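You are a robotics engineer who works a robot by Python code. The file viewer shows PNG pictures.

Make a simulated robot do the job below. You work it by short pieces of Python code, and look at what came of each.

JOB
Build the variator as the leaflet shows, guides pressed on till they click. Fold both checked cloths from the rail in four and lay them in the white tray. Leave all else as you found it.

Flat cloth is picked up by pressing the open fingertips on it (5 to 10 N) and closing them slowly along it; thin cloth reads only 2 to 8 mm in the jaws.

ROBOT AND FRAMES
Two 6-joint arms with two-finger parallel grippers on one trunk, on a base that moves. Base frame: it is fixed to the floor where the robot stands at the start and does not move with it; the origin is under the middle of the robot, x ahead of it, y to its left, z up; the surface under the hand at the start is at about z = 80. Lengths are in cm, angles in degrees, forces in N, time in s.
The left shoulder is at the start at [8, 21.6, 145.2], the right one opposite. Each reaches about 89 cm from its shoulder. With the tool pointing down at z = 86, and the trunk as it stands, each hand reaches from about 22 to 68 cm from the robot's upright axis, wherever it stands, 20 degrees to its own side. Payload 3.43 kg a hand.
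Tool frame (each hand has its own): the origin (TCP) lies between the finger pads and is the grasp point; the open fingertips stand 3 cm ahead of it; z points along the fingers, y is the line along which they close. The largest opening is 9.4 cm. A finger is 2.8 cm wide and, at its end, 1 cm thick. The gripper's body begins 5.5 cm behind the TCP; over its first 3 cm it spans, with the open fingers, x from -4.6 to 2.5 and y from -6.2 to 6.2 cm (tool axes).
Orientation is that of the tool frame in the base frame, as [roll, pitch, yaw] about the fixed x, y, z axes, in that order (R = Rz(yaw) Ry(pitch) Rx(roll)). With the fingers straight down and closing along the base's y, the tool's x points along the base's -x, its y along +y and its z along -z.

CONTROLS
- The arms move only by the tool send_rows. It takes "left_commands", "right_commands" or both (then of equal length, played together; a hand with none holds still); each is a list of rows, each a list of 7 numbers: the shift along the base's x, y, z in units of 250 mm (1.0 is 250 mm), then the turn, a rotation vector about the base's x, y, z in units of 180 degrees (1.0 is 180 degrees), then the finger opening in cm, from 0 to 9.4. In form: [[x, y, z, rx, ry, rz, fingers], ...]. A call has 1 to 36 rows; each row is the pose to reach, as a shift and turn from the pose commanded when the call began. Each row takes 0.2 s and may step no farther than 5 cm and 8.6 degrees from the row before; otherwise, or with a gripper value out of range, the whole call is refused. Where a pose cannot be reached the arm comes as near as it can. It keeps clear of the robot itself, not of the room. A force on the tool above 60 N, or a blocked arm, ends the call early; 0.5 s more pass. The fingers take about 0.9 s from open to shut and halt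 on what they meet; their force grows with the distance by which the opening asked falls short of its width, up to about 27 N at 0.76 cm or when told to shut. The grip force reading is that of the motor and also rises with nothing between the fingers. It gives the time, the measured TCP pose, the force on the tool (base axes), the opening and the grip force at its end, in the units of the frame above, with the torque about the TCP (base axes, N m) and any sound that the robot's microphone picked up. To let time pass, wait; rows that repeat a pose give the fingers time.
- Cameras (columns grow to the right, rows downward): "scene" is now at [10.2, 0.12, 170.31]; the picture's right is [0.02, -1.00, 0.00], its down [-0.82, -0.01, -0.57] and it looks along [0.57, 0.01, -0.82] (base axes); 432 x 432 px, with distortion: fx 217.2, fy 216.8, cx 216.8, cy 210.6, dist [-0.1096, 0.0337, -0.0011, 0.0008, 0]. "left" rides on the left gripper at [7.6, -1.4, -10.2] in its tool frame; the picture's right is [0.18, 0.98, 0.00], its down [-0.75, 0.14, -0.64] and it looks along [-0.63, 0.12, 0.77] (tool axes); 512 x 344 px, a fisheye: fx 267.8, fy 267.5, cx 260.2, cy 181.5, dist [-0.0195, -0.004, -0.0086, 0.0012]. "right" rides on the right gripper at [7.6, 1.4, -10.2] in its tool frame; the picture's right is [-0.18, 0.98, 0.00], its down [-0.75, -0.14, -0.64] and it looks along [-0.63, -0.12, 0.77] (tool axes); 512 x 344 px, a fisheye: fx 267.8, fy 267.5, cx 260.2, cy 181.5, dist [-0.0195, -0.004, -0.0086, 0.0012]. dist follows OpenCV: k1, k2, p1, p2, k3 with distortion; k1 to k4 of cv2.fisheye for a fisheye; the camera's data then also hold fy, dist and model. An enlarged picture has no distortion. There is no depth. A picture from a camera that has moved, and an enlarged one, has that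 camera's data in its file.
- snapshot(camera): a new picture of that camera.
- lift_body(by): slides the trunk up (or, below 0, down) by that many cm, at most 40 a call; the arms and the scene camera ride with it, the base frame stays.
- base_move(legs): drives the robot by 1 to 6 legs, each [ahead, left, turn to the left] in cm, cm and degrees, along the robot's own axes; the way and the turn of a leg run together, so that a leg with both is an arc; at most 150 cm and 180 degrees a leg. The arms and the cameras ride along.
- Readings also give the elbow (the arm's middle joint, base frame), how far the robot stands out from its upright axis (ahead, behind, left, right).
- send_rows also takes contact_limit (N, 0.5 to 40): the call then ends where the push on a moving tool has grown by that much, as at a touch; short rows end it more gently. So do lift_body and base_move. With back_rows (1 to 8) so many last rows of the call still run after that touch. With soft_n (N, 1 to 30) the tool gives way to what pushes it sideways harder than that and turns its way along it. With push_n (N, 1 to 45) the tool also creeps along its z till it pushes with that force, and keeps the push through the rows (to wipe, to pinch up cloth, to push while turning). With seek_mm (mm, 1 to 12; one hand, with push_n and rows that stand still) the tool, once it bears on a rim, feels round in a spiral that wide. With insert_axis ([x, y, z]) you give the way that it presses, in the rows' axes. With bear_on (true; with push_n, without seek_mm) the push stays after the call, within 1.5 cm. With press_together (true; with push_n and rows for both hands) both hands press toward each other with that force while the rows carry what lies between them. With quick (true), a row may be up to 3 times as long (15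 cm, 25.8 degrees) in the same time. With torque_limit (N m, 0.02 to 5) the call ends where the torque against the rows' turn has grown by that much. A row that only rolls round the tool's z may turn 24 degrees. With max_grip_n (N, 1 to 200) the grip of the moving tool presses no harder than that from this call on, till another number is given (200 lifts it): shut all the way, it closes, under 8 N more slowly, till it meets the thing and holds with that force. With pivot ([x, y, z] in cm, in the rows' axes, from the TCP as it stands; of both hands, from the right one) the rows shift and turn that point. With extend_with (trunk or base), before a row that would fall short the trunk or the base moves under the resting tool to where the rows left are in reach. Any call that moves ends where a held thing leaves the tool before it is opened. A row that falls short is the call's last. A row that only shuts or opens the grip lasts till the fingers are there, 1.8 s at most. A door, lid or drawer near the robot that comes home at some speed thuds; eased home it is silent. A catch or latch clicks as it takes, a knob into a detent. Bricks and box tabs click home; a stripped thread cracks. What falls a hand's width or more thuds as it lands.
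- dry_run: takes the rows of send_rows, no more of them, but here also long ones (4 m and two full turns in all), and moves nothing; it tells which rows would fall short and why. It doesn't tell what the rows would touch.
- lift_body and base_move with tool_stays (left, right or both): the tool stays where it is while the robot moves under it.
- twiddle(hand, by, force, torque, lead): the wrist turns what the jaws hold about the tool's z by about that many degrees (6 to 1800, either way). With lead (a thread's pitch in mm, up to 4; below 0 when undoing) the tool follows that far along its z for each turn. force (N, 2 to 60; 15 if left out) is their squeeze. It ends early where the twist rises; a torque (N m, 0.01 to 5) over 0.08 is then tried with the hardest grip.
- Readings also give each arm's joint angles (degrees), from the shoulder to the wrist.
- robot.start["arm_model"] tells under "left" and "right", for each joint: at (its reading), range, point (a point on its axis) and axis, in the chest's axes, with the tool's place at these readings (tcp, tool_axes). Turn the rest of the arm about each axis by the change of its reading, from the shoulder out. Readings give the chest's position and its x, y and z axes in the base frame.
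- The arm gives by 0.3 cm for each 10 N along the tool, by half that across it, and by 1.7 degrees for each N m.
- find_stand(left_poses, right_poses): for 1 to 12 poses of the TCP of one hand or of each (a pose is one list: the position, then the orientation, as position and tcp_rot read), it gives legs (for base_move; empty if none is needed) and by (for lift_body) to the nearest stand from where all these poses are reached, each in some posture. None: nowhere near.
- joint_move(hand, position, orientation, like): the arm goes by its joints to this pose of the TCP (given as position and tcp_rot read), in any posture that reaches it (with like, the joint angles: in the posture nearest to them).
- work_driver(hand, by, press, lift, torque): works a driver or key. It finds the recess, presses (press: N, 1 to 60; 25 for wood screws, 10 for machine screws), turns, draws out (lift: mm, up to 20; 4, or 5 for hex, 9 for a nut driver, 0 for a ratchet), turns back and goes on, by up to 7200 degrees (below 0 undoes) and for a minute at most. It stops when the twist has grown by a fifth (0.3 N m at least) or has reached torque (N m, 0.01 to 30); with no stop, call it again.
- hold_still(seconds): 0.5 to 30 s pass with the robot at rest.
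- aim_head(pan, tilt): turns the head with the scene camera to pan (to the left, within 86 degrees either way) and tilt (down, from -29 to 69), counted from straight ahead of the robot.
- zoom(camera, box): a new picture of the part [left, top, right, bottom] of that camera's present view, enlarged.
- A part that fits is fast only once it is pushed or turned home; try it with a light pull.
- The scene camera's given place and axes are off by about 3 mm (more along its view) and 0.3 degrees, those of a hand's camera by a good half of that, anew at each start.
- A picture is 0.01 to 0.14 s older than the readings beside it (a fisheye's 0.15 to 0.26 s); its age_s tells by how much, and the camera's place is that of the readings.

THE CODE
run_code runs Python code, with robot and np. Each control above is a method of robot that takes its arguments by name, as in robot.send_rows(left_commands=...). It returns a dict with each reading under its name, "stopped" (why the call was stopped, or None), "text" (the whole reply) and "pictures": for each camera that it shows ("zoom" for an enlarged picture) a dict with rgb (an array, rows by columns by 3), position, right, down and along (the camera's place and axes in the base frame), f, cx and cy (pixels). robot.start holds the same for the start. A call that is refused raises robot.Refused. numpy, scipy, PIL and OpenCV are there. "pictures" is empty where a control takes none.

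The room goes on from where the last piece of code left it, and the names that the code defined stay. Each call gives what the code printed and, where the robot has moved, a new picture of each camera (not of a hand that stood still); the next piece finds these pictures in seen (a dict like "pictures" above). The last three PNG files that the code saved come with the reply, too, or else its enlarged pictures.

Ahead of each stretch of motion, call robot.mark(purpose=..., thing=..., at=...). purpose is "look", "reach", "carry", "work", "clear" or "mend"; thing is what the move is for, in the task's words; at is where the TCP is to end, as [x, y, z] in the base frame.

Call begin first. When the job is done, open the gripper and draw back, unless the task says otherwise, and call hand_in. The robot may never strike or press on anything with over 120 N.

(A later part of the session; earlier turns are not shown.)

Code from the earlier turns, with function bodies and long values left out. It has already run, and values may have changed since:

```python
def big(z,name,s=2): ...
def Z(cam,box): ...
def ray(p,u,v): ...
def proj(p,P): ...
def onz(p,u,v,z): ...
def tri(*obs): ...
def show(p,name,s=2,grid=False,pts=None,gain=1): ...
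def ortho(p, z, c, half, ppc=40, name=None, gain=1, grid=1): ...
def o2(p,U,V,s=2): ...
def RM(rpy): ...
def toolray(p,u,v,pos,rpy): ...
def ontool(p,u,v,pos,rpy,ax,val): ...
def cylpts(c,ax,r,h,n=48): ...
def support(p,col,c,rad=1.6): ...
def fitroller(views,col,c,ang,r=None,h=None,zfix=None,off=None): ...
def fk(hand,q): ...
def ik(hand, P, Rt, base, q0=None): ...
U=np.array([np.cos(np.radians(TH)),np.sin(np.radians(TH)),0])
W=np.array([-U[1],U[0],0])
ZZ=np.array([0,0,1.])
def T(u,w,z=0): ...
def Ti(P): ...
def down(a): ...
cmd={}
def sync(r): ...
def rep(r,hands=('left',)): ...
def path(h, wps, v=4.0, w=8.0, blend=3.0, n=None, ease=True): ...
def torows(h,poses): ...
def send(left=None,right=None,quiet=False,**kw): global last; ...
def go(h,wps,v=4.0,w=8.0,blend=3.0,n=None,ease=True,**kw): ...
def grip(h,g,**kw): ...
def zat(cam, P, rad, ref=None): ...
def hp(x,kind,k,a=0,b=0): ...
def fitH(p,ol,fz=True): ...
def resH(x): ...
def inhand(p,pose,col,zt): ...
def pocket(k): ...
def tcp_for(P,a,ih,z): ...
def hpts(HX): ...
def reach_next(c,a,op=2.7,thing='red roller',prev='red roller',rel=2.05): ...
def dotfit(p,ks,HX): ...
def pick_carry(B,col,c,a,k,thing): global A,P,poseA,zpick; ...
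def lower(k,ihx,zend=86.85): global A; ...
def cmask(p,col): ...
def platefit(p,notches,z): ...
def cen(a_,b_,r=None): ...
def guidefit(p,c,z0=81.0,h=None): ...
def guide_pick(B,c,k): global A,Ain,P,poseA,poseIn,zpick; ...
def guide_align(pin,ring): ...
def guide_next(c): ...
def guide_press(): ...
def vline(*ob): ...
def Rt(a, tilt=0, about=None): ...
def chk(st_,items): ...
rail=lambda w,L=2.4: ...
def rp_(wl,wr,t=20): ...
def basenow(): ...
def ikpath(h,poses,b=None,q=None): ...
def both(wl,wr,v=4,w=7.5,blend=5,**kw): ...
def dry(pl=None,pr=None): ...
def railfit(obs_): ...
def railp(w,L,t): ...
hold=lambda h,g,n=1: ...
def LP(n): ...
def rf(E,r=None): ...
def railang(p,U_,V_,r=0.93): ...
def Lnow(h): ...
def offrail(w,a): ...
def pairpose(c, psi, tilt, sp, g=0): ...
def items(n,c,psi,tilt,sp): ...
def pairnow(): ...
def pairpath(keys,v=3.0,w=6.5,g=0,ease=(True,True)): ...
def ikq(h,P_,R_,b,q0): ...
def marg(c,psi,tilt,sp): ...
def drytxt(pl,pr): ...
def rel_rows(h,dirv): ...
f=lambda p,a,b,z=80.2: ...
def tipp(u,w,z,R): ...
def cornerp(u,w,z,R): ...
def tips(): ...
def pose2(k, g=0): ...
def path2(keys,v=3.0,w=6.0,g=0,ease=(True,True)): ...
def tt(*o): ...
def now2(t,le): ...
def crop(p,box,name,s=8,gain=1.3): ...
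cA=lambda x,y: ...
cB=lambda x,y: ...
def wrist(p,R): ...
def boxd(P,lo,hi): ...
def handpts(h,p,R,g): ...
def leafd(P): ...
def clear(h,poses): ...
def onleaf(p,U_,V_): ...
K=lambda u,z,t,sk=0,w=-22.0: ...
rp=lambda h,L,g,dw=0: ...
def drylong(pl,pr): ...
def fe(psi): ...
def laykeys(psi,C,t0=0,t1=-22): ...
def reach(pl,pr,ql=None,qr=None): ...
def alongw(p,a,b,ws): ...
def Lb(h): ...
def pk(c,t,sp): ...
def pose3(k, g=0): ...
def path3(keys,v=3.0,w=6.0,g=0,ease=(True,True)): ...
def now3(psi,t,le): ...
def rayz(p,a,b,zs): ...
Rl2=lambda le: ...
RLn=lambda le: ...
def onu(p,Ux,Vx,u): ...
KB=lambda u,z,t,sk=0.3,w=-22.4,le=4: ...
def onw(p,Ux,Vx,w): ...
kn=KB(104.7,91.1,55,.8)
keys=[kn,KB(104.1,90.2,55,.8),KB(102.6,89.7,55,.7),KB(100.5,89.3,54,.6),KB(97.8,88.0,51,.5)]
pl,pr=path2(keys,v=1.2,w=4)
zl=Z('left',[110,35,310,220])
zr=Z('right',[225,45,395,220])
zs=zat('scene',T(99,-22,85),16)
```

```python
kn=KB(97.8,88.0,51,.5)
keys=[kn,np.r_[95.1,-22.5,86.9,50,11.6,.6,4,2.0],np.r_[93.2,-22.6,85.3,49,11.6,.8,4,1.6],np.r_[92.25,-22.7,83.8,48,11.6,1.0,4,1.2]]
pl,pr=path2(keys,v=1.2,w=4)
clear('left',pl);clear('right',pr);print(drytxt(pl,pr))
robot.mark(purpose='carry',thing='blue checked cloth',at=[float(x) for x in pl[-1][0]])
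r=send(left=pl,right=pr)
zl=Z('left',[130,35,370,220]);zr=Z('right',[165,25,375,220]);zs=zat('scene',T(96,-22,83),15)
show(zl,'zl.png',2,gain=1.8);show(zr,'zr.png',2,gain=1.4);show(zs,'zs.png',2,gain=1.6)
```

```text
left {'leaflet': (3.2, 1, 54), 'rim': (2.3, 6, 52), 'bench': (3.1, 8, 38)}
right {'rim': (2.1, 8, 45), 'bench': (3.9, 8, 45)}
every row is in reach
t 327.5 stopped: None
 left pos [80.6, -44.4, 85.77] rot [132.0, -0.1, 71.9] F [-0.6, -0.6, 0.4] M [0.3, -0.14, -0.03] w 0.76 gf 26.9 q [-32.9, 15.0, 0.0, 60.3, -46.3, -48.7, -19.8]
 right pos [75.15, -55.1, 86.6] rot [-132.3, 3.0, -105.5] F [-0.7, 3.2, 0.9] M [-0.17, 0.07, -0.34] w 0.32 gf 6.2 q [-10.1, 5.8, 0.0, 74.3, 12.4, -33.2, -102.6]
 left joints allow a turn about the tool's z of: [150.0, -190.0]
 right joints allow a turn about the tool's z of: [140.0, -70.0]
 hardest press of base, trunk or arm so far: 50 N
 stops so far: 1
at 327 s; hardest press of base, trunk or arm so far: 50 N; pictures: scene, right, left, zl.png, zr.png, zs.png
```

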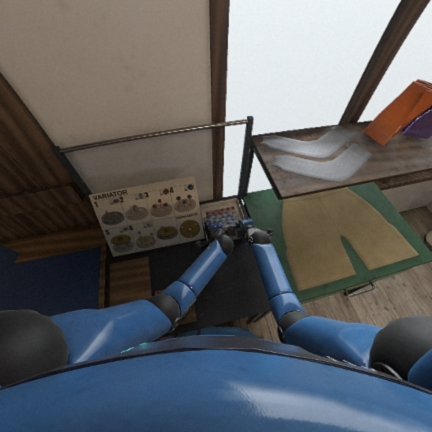

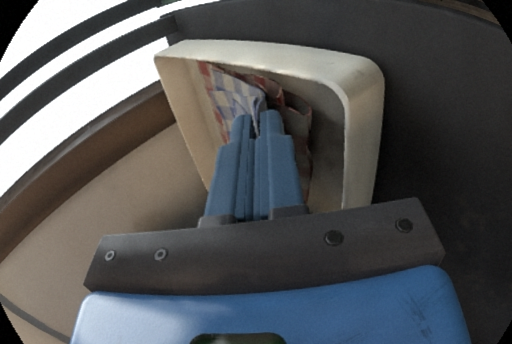

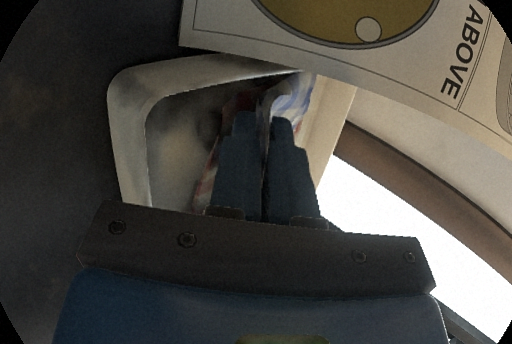

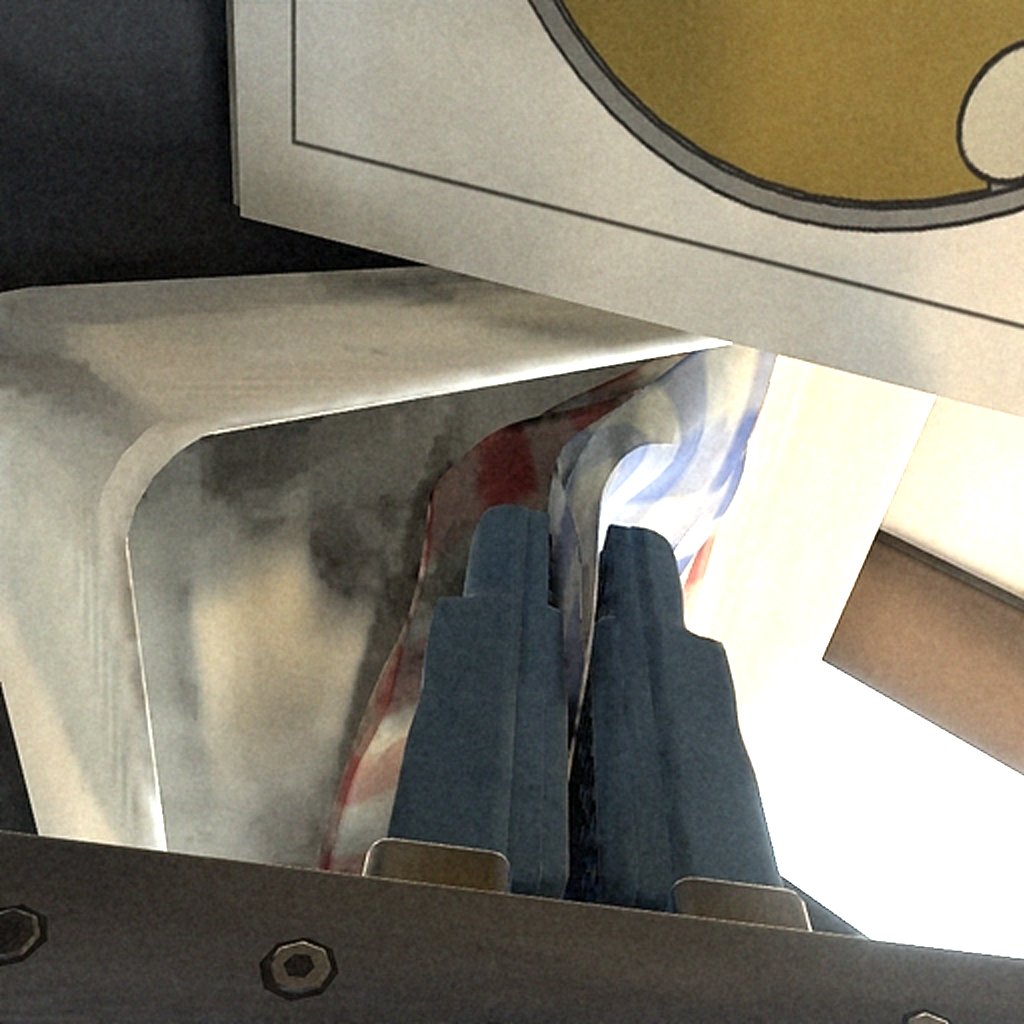

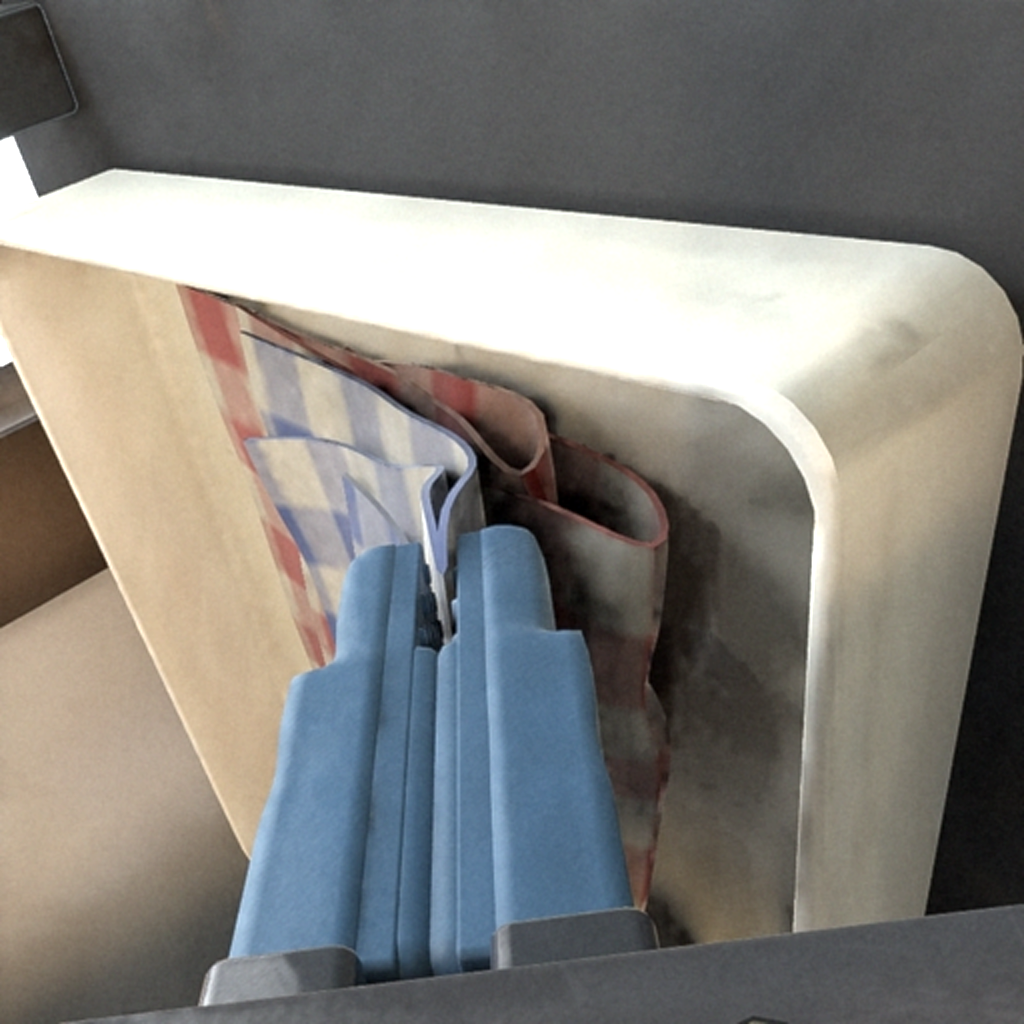

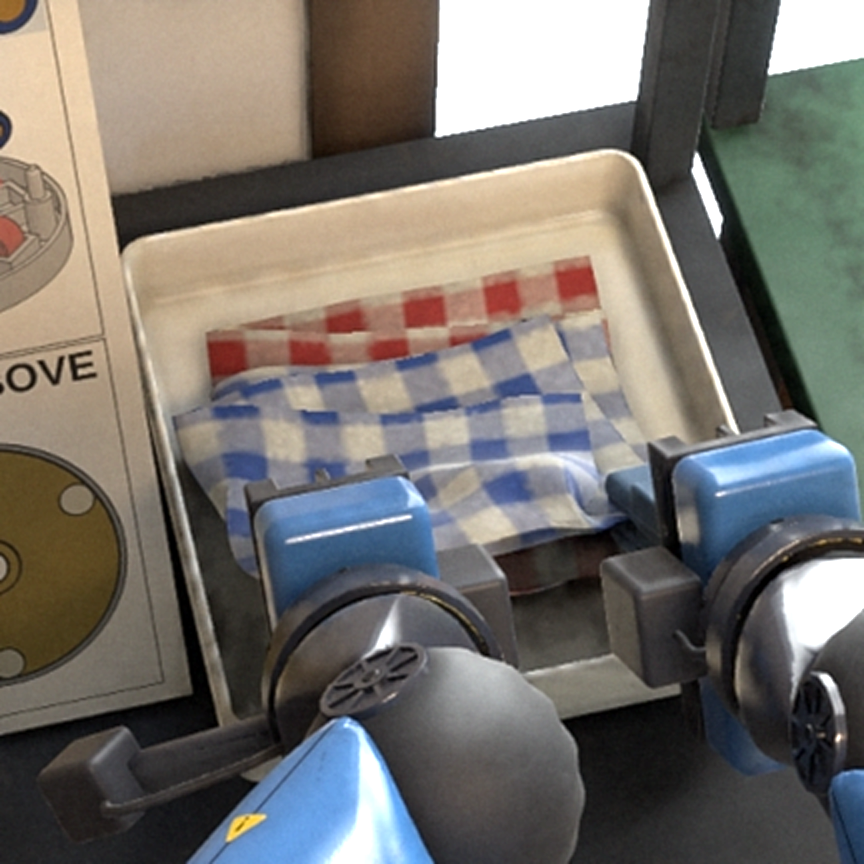

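```python
z2=zat('scene',T(97,-22,82),10);show(z2,'z2.png',2,gain=1.3)
for n,px,z in [('c1',(605,312),81),('c2',(553,315),81.3),('c4',(582,392),82),('cr_top',(175,413),82.3),('cr_bot',(215,387),81.5),('red far r',(592,257),80.5),('red far l',(208,332),81)]:
    print(n,np.round(f(zs,*px,z),1))
print(tt(o2(zs,605,312),o2(zr,240,332)),tt(o2(zs,553,315),o2(zr,247,440)),tt(o2(zs,582,392),o2(zr,347,478)))
print([np.round(Ti(x),2) for x in tips()])
```

```text
c1 [100.8 -29.8  81. ]
c2 [100.9 -27.8  81.3]
c4 [ 97.  -27.8  82. ]
cr_top [ 99.2 -13.4  82.3]
cr_bot [100.5 -15.1  81.5]
red far r [103.7 -30.1  80.5]
red far l [103.2 -15.4  81. ]
(array([101.08, -29.94,  80.75]), [0.112, 0.112]) (array([100.97, -27.9 ,  81.43]), [0.149, 0.149]) (array([ 97.37, -27.95,  81.54]), [0.07, 0.07])
[array([ 92.75, -16.9 ,  83.8 ]), array([ 90.86, -28.5 ,  84.6 ])]
at 327 s; hardest press of base, trunk or arm so far: 50 N; pictures: z2.png
```

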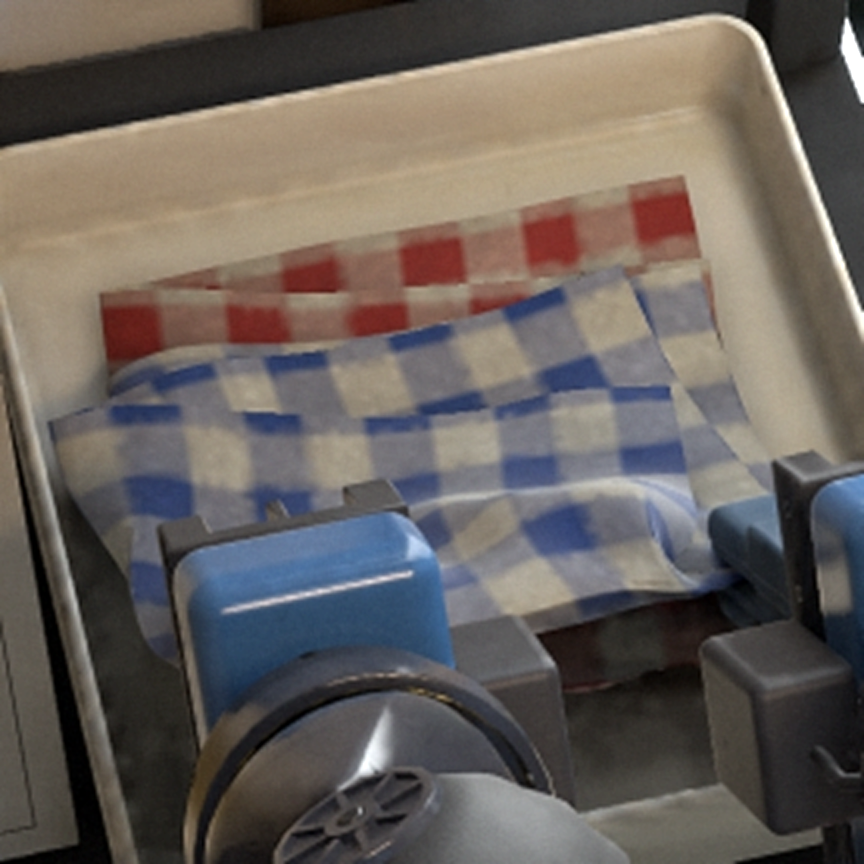

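```python
t=np.radians(48);nrm=U*np.cos(t)+ZZ*np.sin(t);bk=-U*np.sin(t)+ZZ*np.cos(t)
def rel(h,gs,g0,share):
    p,R=cmd[h]['p'],cmd[h]['R'];P=[]
    back=[0,0,0.15,0.6,1.4,2.4,3.6,4.9,6.3,7.7,8.8,9.3]
    for i,b in enumerate(back):
        g=gs[min(i,len(gs)-1)]
        gl=gs[min(max(i-1,0),len(gs)-1)] if i else g0
        P.append((p+nrm*share*((g+gl)/2-g0)/2+bk*b,R,g))
    return P
pl=rel('left',[2.0,3.2,4.0],0.76,1.0);pr=rel('right',[1.8,2.8,3.4],0.32,0.7)
clear('left',pl);clear('right',pr);print(drytxt(pl,pr))
robot.mark(purpose='clear',thing='blue checked cloth',at=[float(x) for x in pl[-1][0]])
r=send(left=pl,right=pr)
pl_=robot.snapshot(camera='left')['pictures']['left'];pr_=robot.snapshot(camera='right')['pictures']['right']
zl=Z('left',[120,20,370,220]);zr=Z('right',[150,20,400,220]);zs=zat('scene',T(96,-22,83),13)
show(zl,'zl.png',2,gain=1.5);show(zr,'zr.png',2,gain=1.3);show(zs,'zs.png',2,gain=1.4)
```

```text
left {'leaflet': (3.4, 1, 46), 'rim': (2.0, 1, 41), 'bench': (2.6, 0, 38)}
right {'rim': (1.4, 2, 33), 'bench': (3.4, 1, 45)}
every row is in reach
t 330.4 stopped: None
 left pos [75.07, -42.6, 93.18] rot [132.1, -0.1, 71.9] F [-0.7, -1.7, 0.5] M [0.33, -0.02, 0.22] w 3.98 gf 0.0 q [-39.1, 5.4, 0.0, 86.6, -40.9, -65.2, -28.3]
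 right pos [69.26, -53.19, 93.59] rot [-132.3, 3.0, -105.5] F [-1.3, 2.8, 0.3] M [-0.13, -0.09, -0.37] w 3.44 gf 0.0 q [-9.3, -6.0, 0.0, 100.2, 10.0, -47.3, -99.6]
 left joints allow a turn about the tool's z of: [140.0, -200.0]
 right joints allow a turn about the tool's z of: [150.0, -70.0]
 hardest press of base, trunk or arm so far: 50 N
 stops so far: 1
at 330 s; hardest press of base, trunk or arm so far: 50 N; pictures: scene, right, left, zl.png, zr.png, zs.png
```

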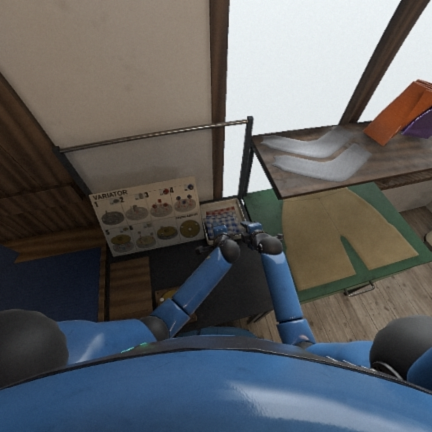

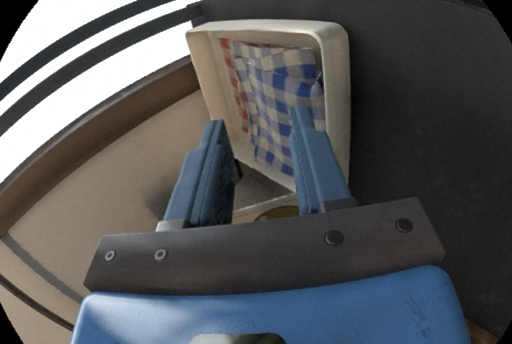

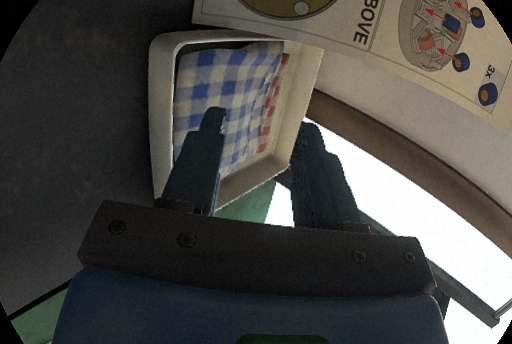

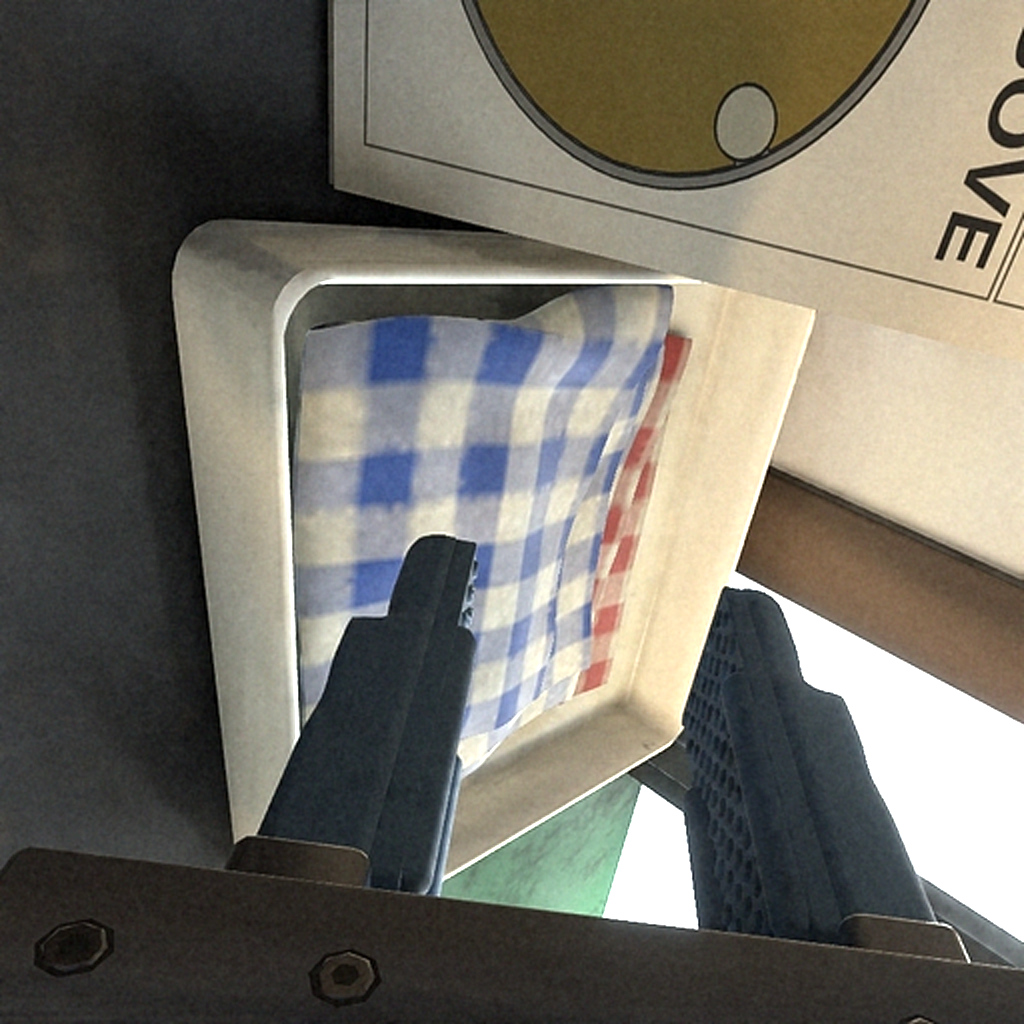

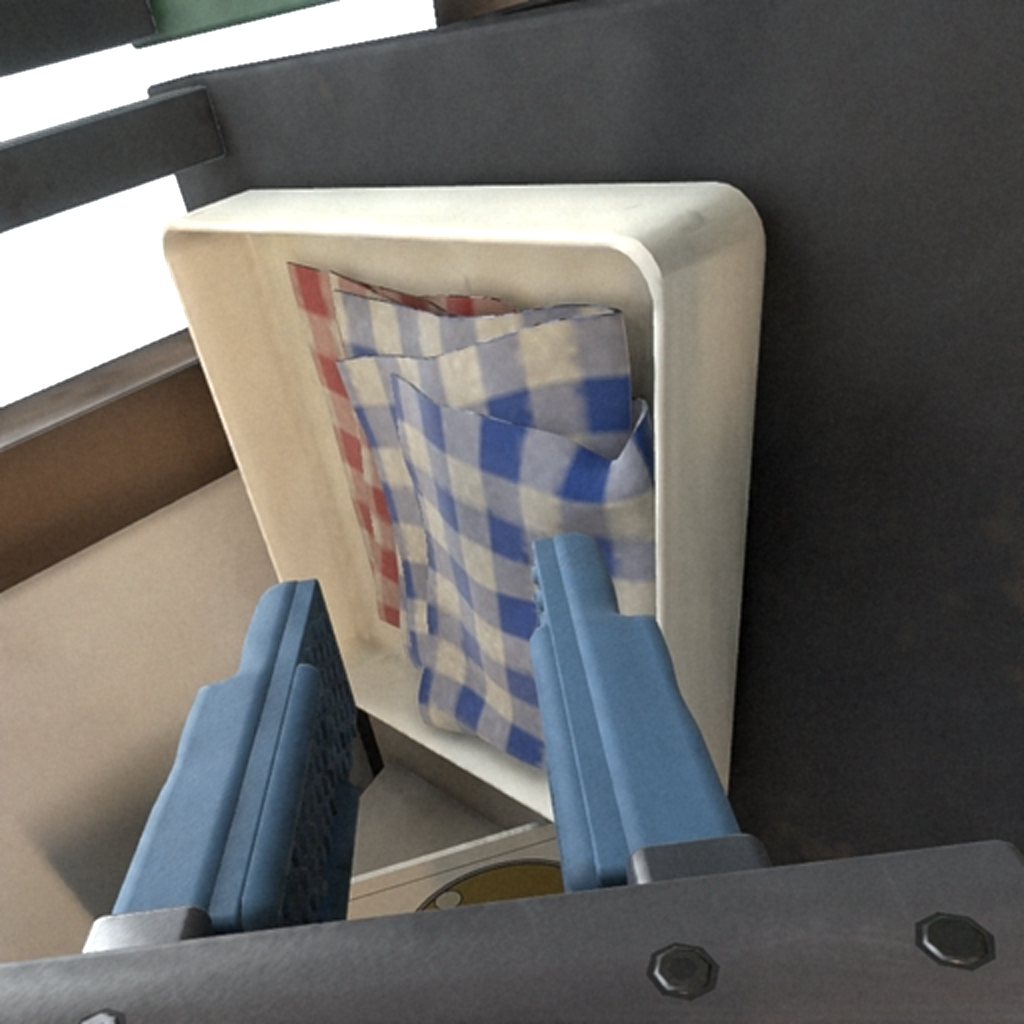

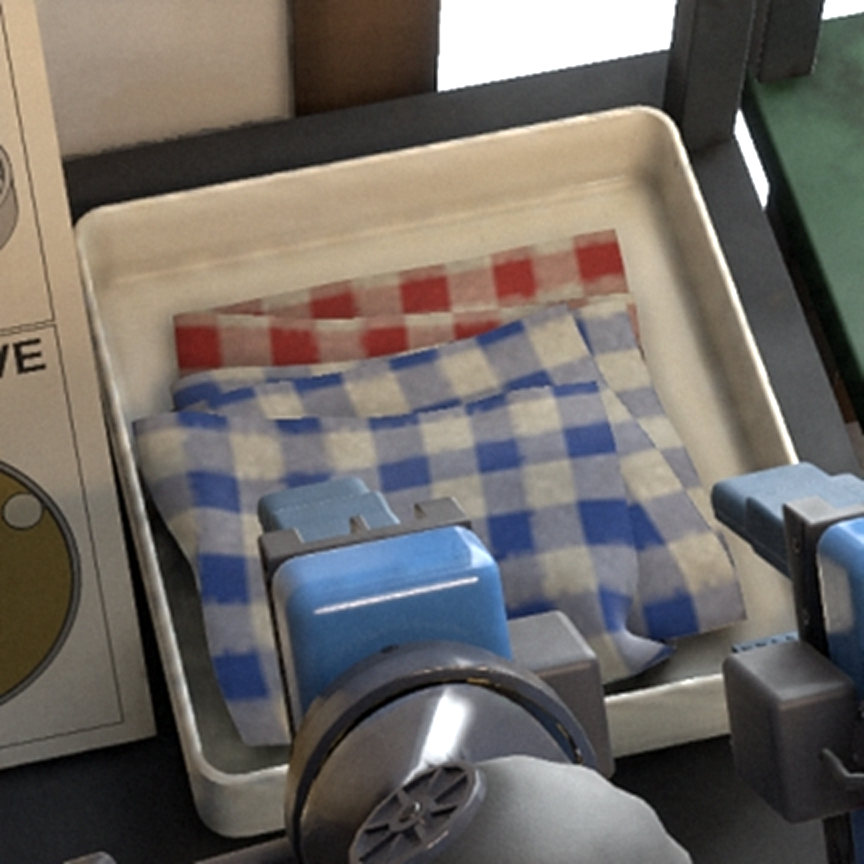

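```python
print('c1',tt(o2(zs,628,303),o2(zr,335,292)))
print('c2',tt(o2(zs,565,304),o2(zr,337,362)))
print('c4',tt(o2(zs,597,380),o2(zr,392,374)))
print('inner hinge',tt(o2(zs,746,620),o2(zr,622,312)))
print('top loop',tt(o2(zs,625,630),o2(zr,615,460)),tt(o2(zs,675,648),o2(zr,645,402)))
print('crease hinge',tt(o2(zs,245,745),o2(zl,307,330)))
print('crease top corner',tt(o2(zs,134,422),o2(zl,670,288)))
print('red far l',tt(o2(zs,174,315),o2(zl,692,340)),'red far r',tt(o2(zs,616,230),o2(zr,288,263)))
a=Z('right',[215,35,335,125]);b=Z('left',[165,30,300,125])
show(a,'a.png',2,gain=1.3);show(b,'b.png',2,gain=1.5)
```

```text
c1 (array([100.92, -29.77,  80.61]), [0.175, 0.175])
c2 (array([101.01, -27.69,  81.15]), [0.204, 0.204])
c4 (array([ 97.79, -27.8 ,  81.39]), [0.117, 0.117])
inner hinge (array([ 88.98, -30.04,  80.61]), [0.095, 0.095])
top loop (array([ 89.25, -26.32,  80.9 ]), [0.041, 0.041]) (array([ 88.66, -27.75,  80.27]), [0.047, 0.047])
crease hinge (array([ 87.42, -14.41,  81.95]), [0.044, 0.044])
crease top corner (array([ 98.23, -13.3 ,  83.15]), [0.053, 0.053])
red far l (array([103.3 , -15.46,  80.91]), [0.07, 0.07]) red far r (array([104.17, -30.33,  80.04]), [0.203, 0.203])
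at 330 s; hardest press of base, trunk or arm so far: 50 N; pictures: a.png, b.png
```

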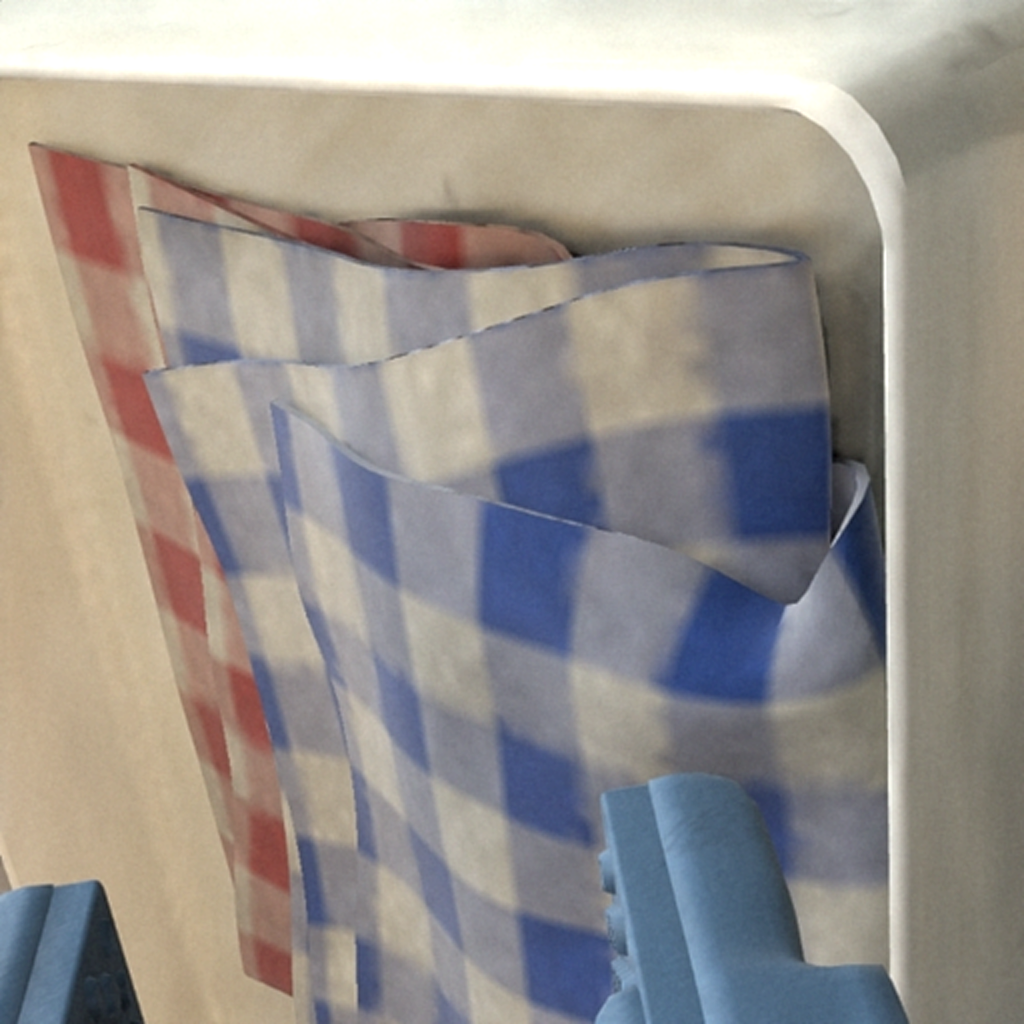

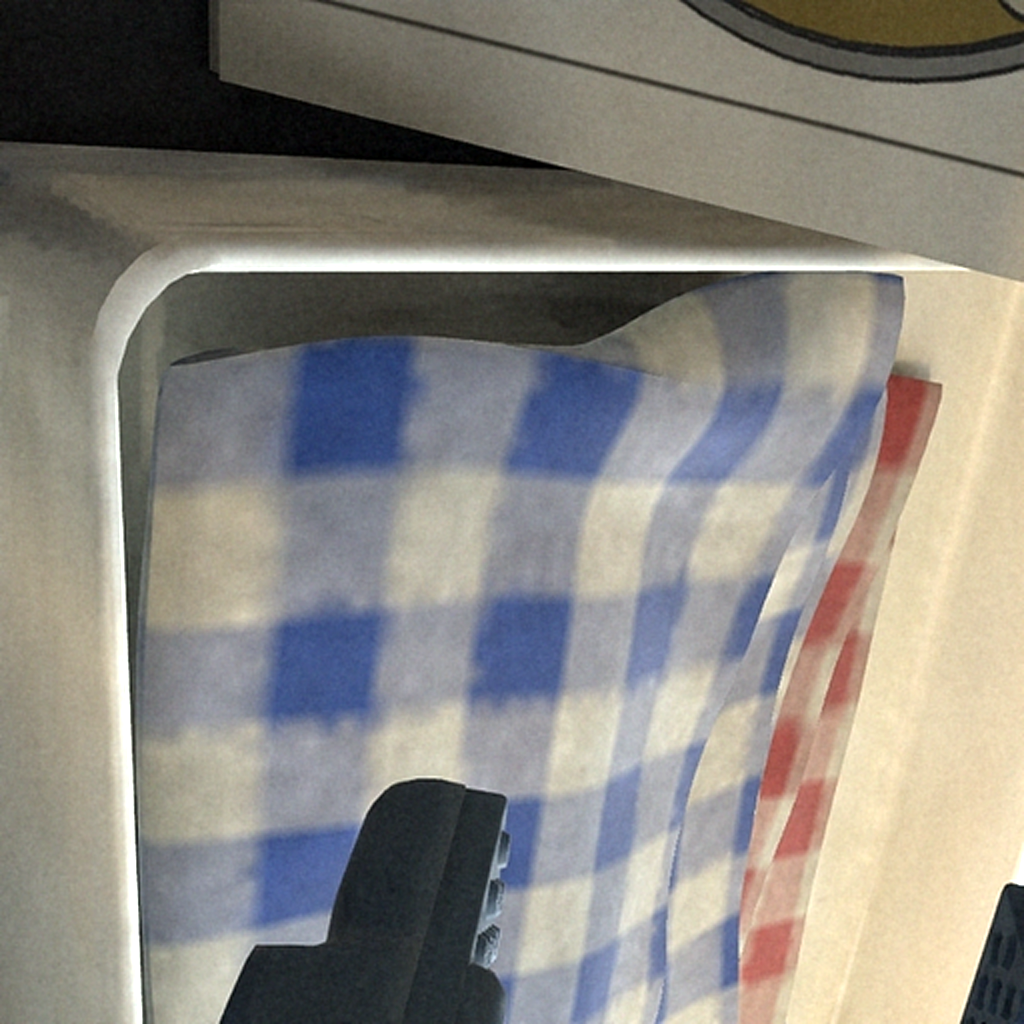

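```python
def away(h,d):
    p,R,g0=cmd[h]['p'],cmd[h]['R'],cmd[h]['g'];P=[]
    for s in [.05,.17,.34,.53,.72,.88,.97,1.0]:
        P.append((p+d*s,R,g0+(9.4-g0)*min(1,s*1.5)))
    return P
pl=away('left',-U*9+ZZ*7+W*2.0);pr=away('right',-U*9+ZZ*7-W*1.0)
clear('left',pl);clear('right',pr);print(drytxt(pl,pr))
```

```text
left {}
right {}
every row is in reach
at 330 s; hardest press of base, trunk or arm so far: 50 N; pictures: scene
```

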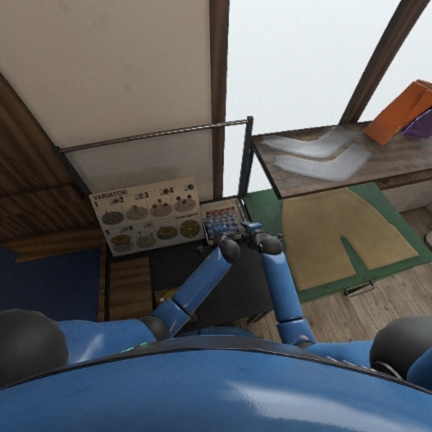

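```python
robot.mark(purpose='clear',thing='blue checked cloth',at=[float(x) for x in pl[-1][0]])
r=send(left=pl,right=pr)
zs=zat('scene',T(96,-22,83),14);zv=zat('scene',T(62,5,85),12);zlf=zat('scene',T(96,9,93),26)
show(zs,'zs.png',2,gain=1.3);show(zv,'zv.png',2,gain=1.8);show(zlf,'zlf.png',2,gain=1.5)
```

```text
t 332.5 stopped: None
 left pos [67.19, -37.92, 100.23] rot [132.2, -0.1, 71.7] F [0.0, -0.7, -1.5] M [0.13, -0.26, 0.08] w 9.36 gf 0.0 q [-49.6, -4.3, 0.0, 110.3, -42.0, -82.3, -29.9]
 right pos [60.41, -51.39, 100.57] rot [-132.4, 3.0, -105.5] F [-0.2, 0.8, -1.3] M [0.15, -0.14, 0.01] w 9.4 gf 0.1 q [-5.0, -19.5, 0.0, 124.4, 12.4, -58.7, -102.2]
 left joints allow a turn about the tool's z of: [140.0, -200.0]
 right joints allow a turn about the tool's z of: [270.0, -70.0]
 hardest press of base, trunk or arm so far: 50 N
 stops so far: 1
at 332 s; hardest press of base, trunk or arm so far: 50 N; pictures: scene, right, left, zs.png, zv.png, zlf.png
```

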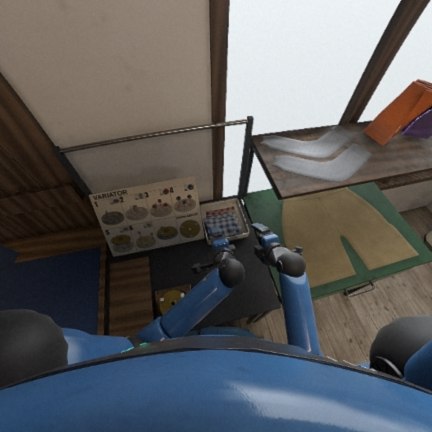

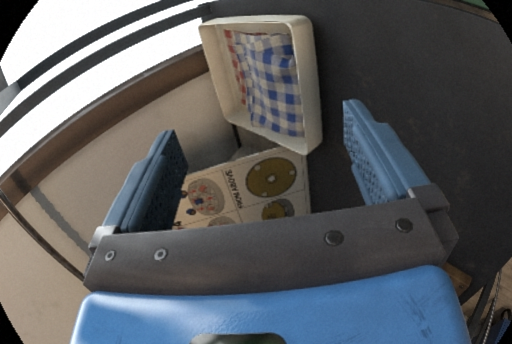

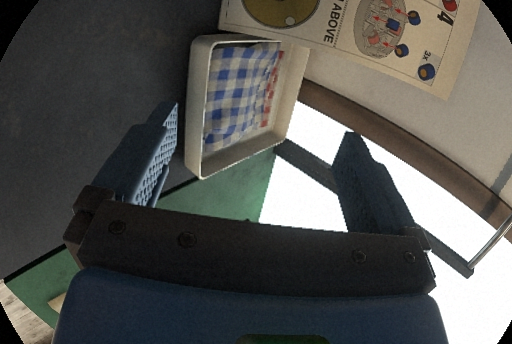

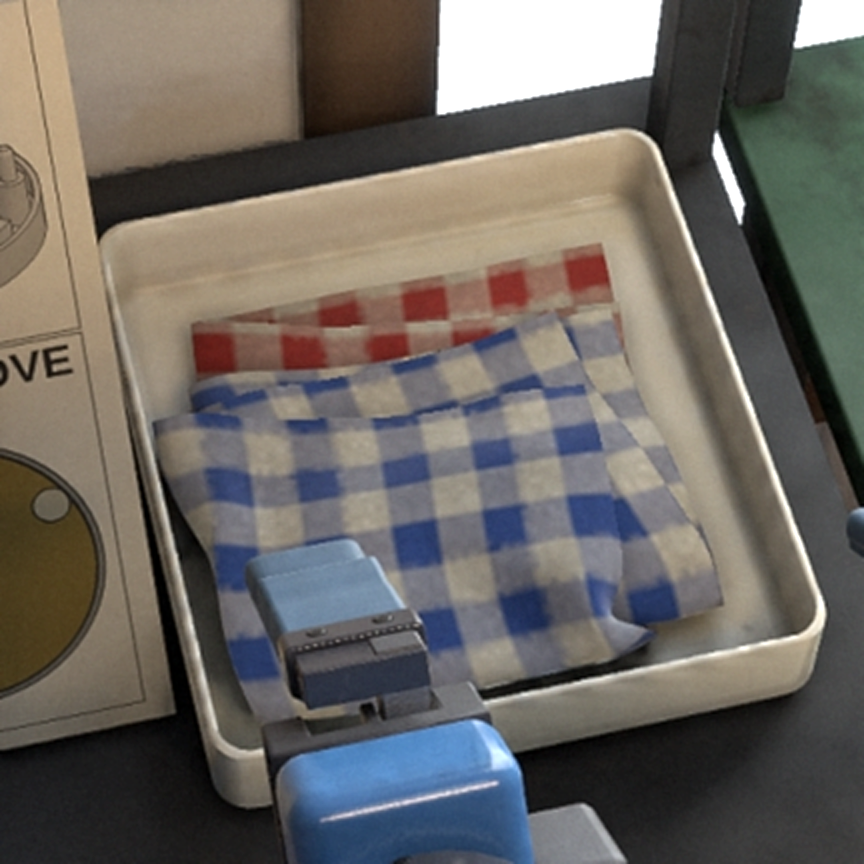

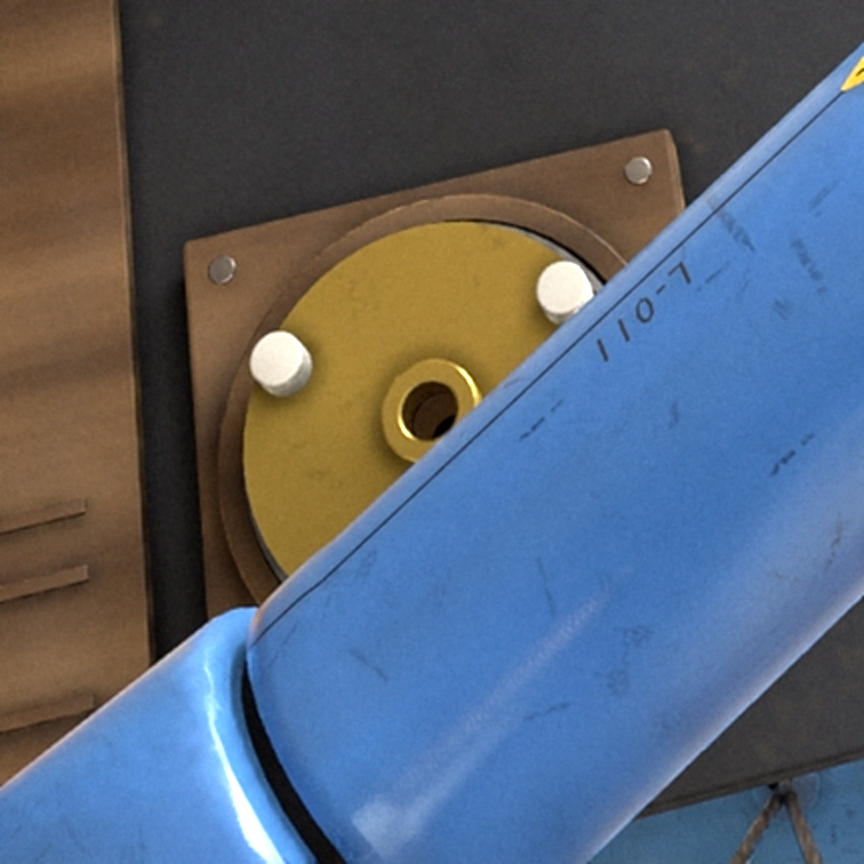

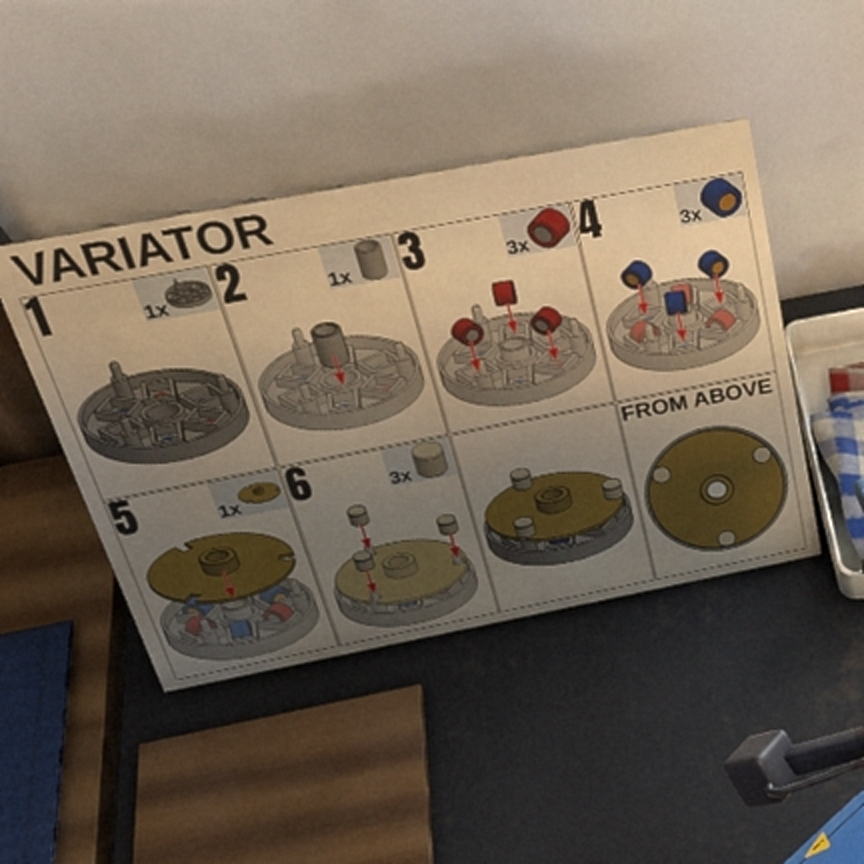

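Request:
hand_in()

```text
Handed in.
```

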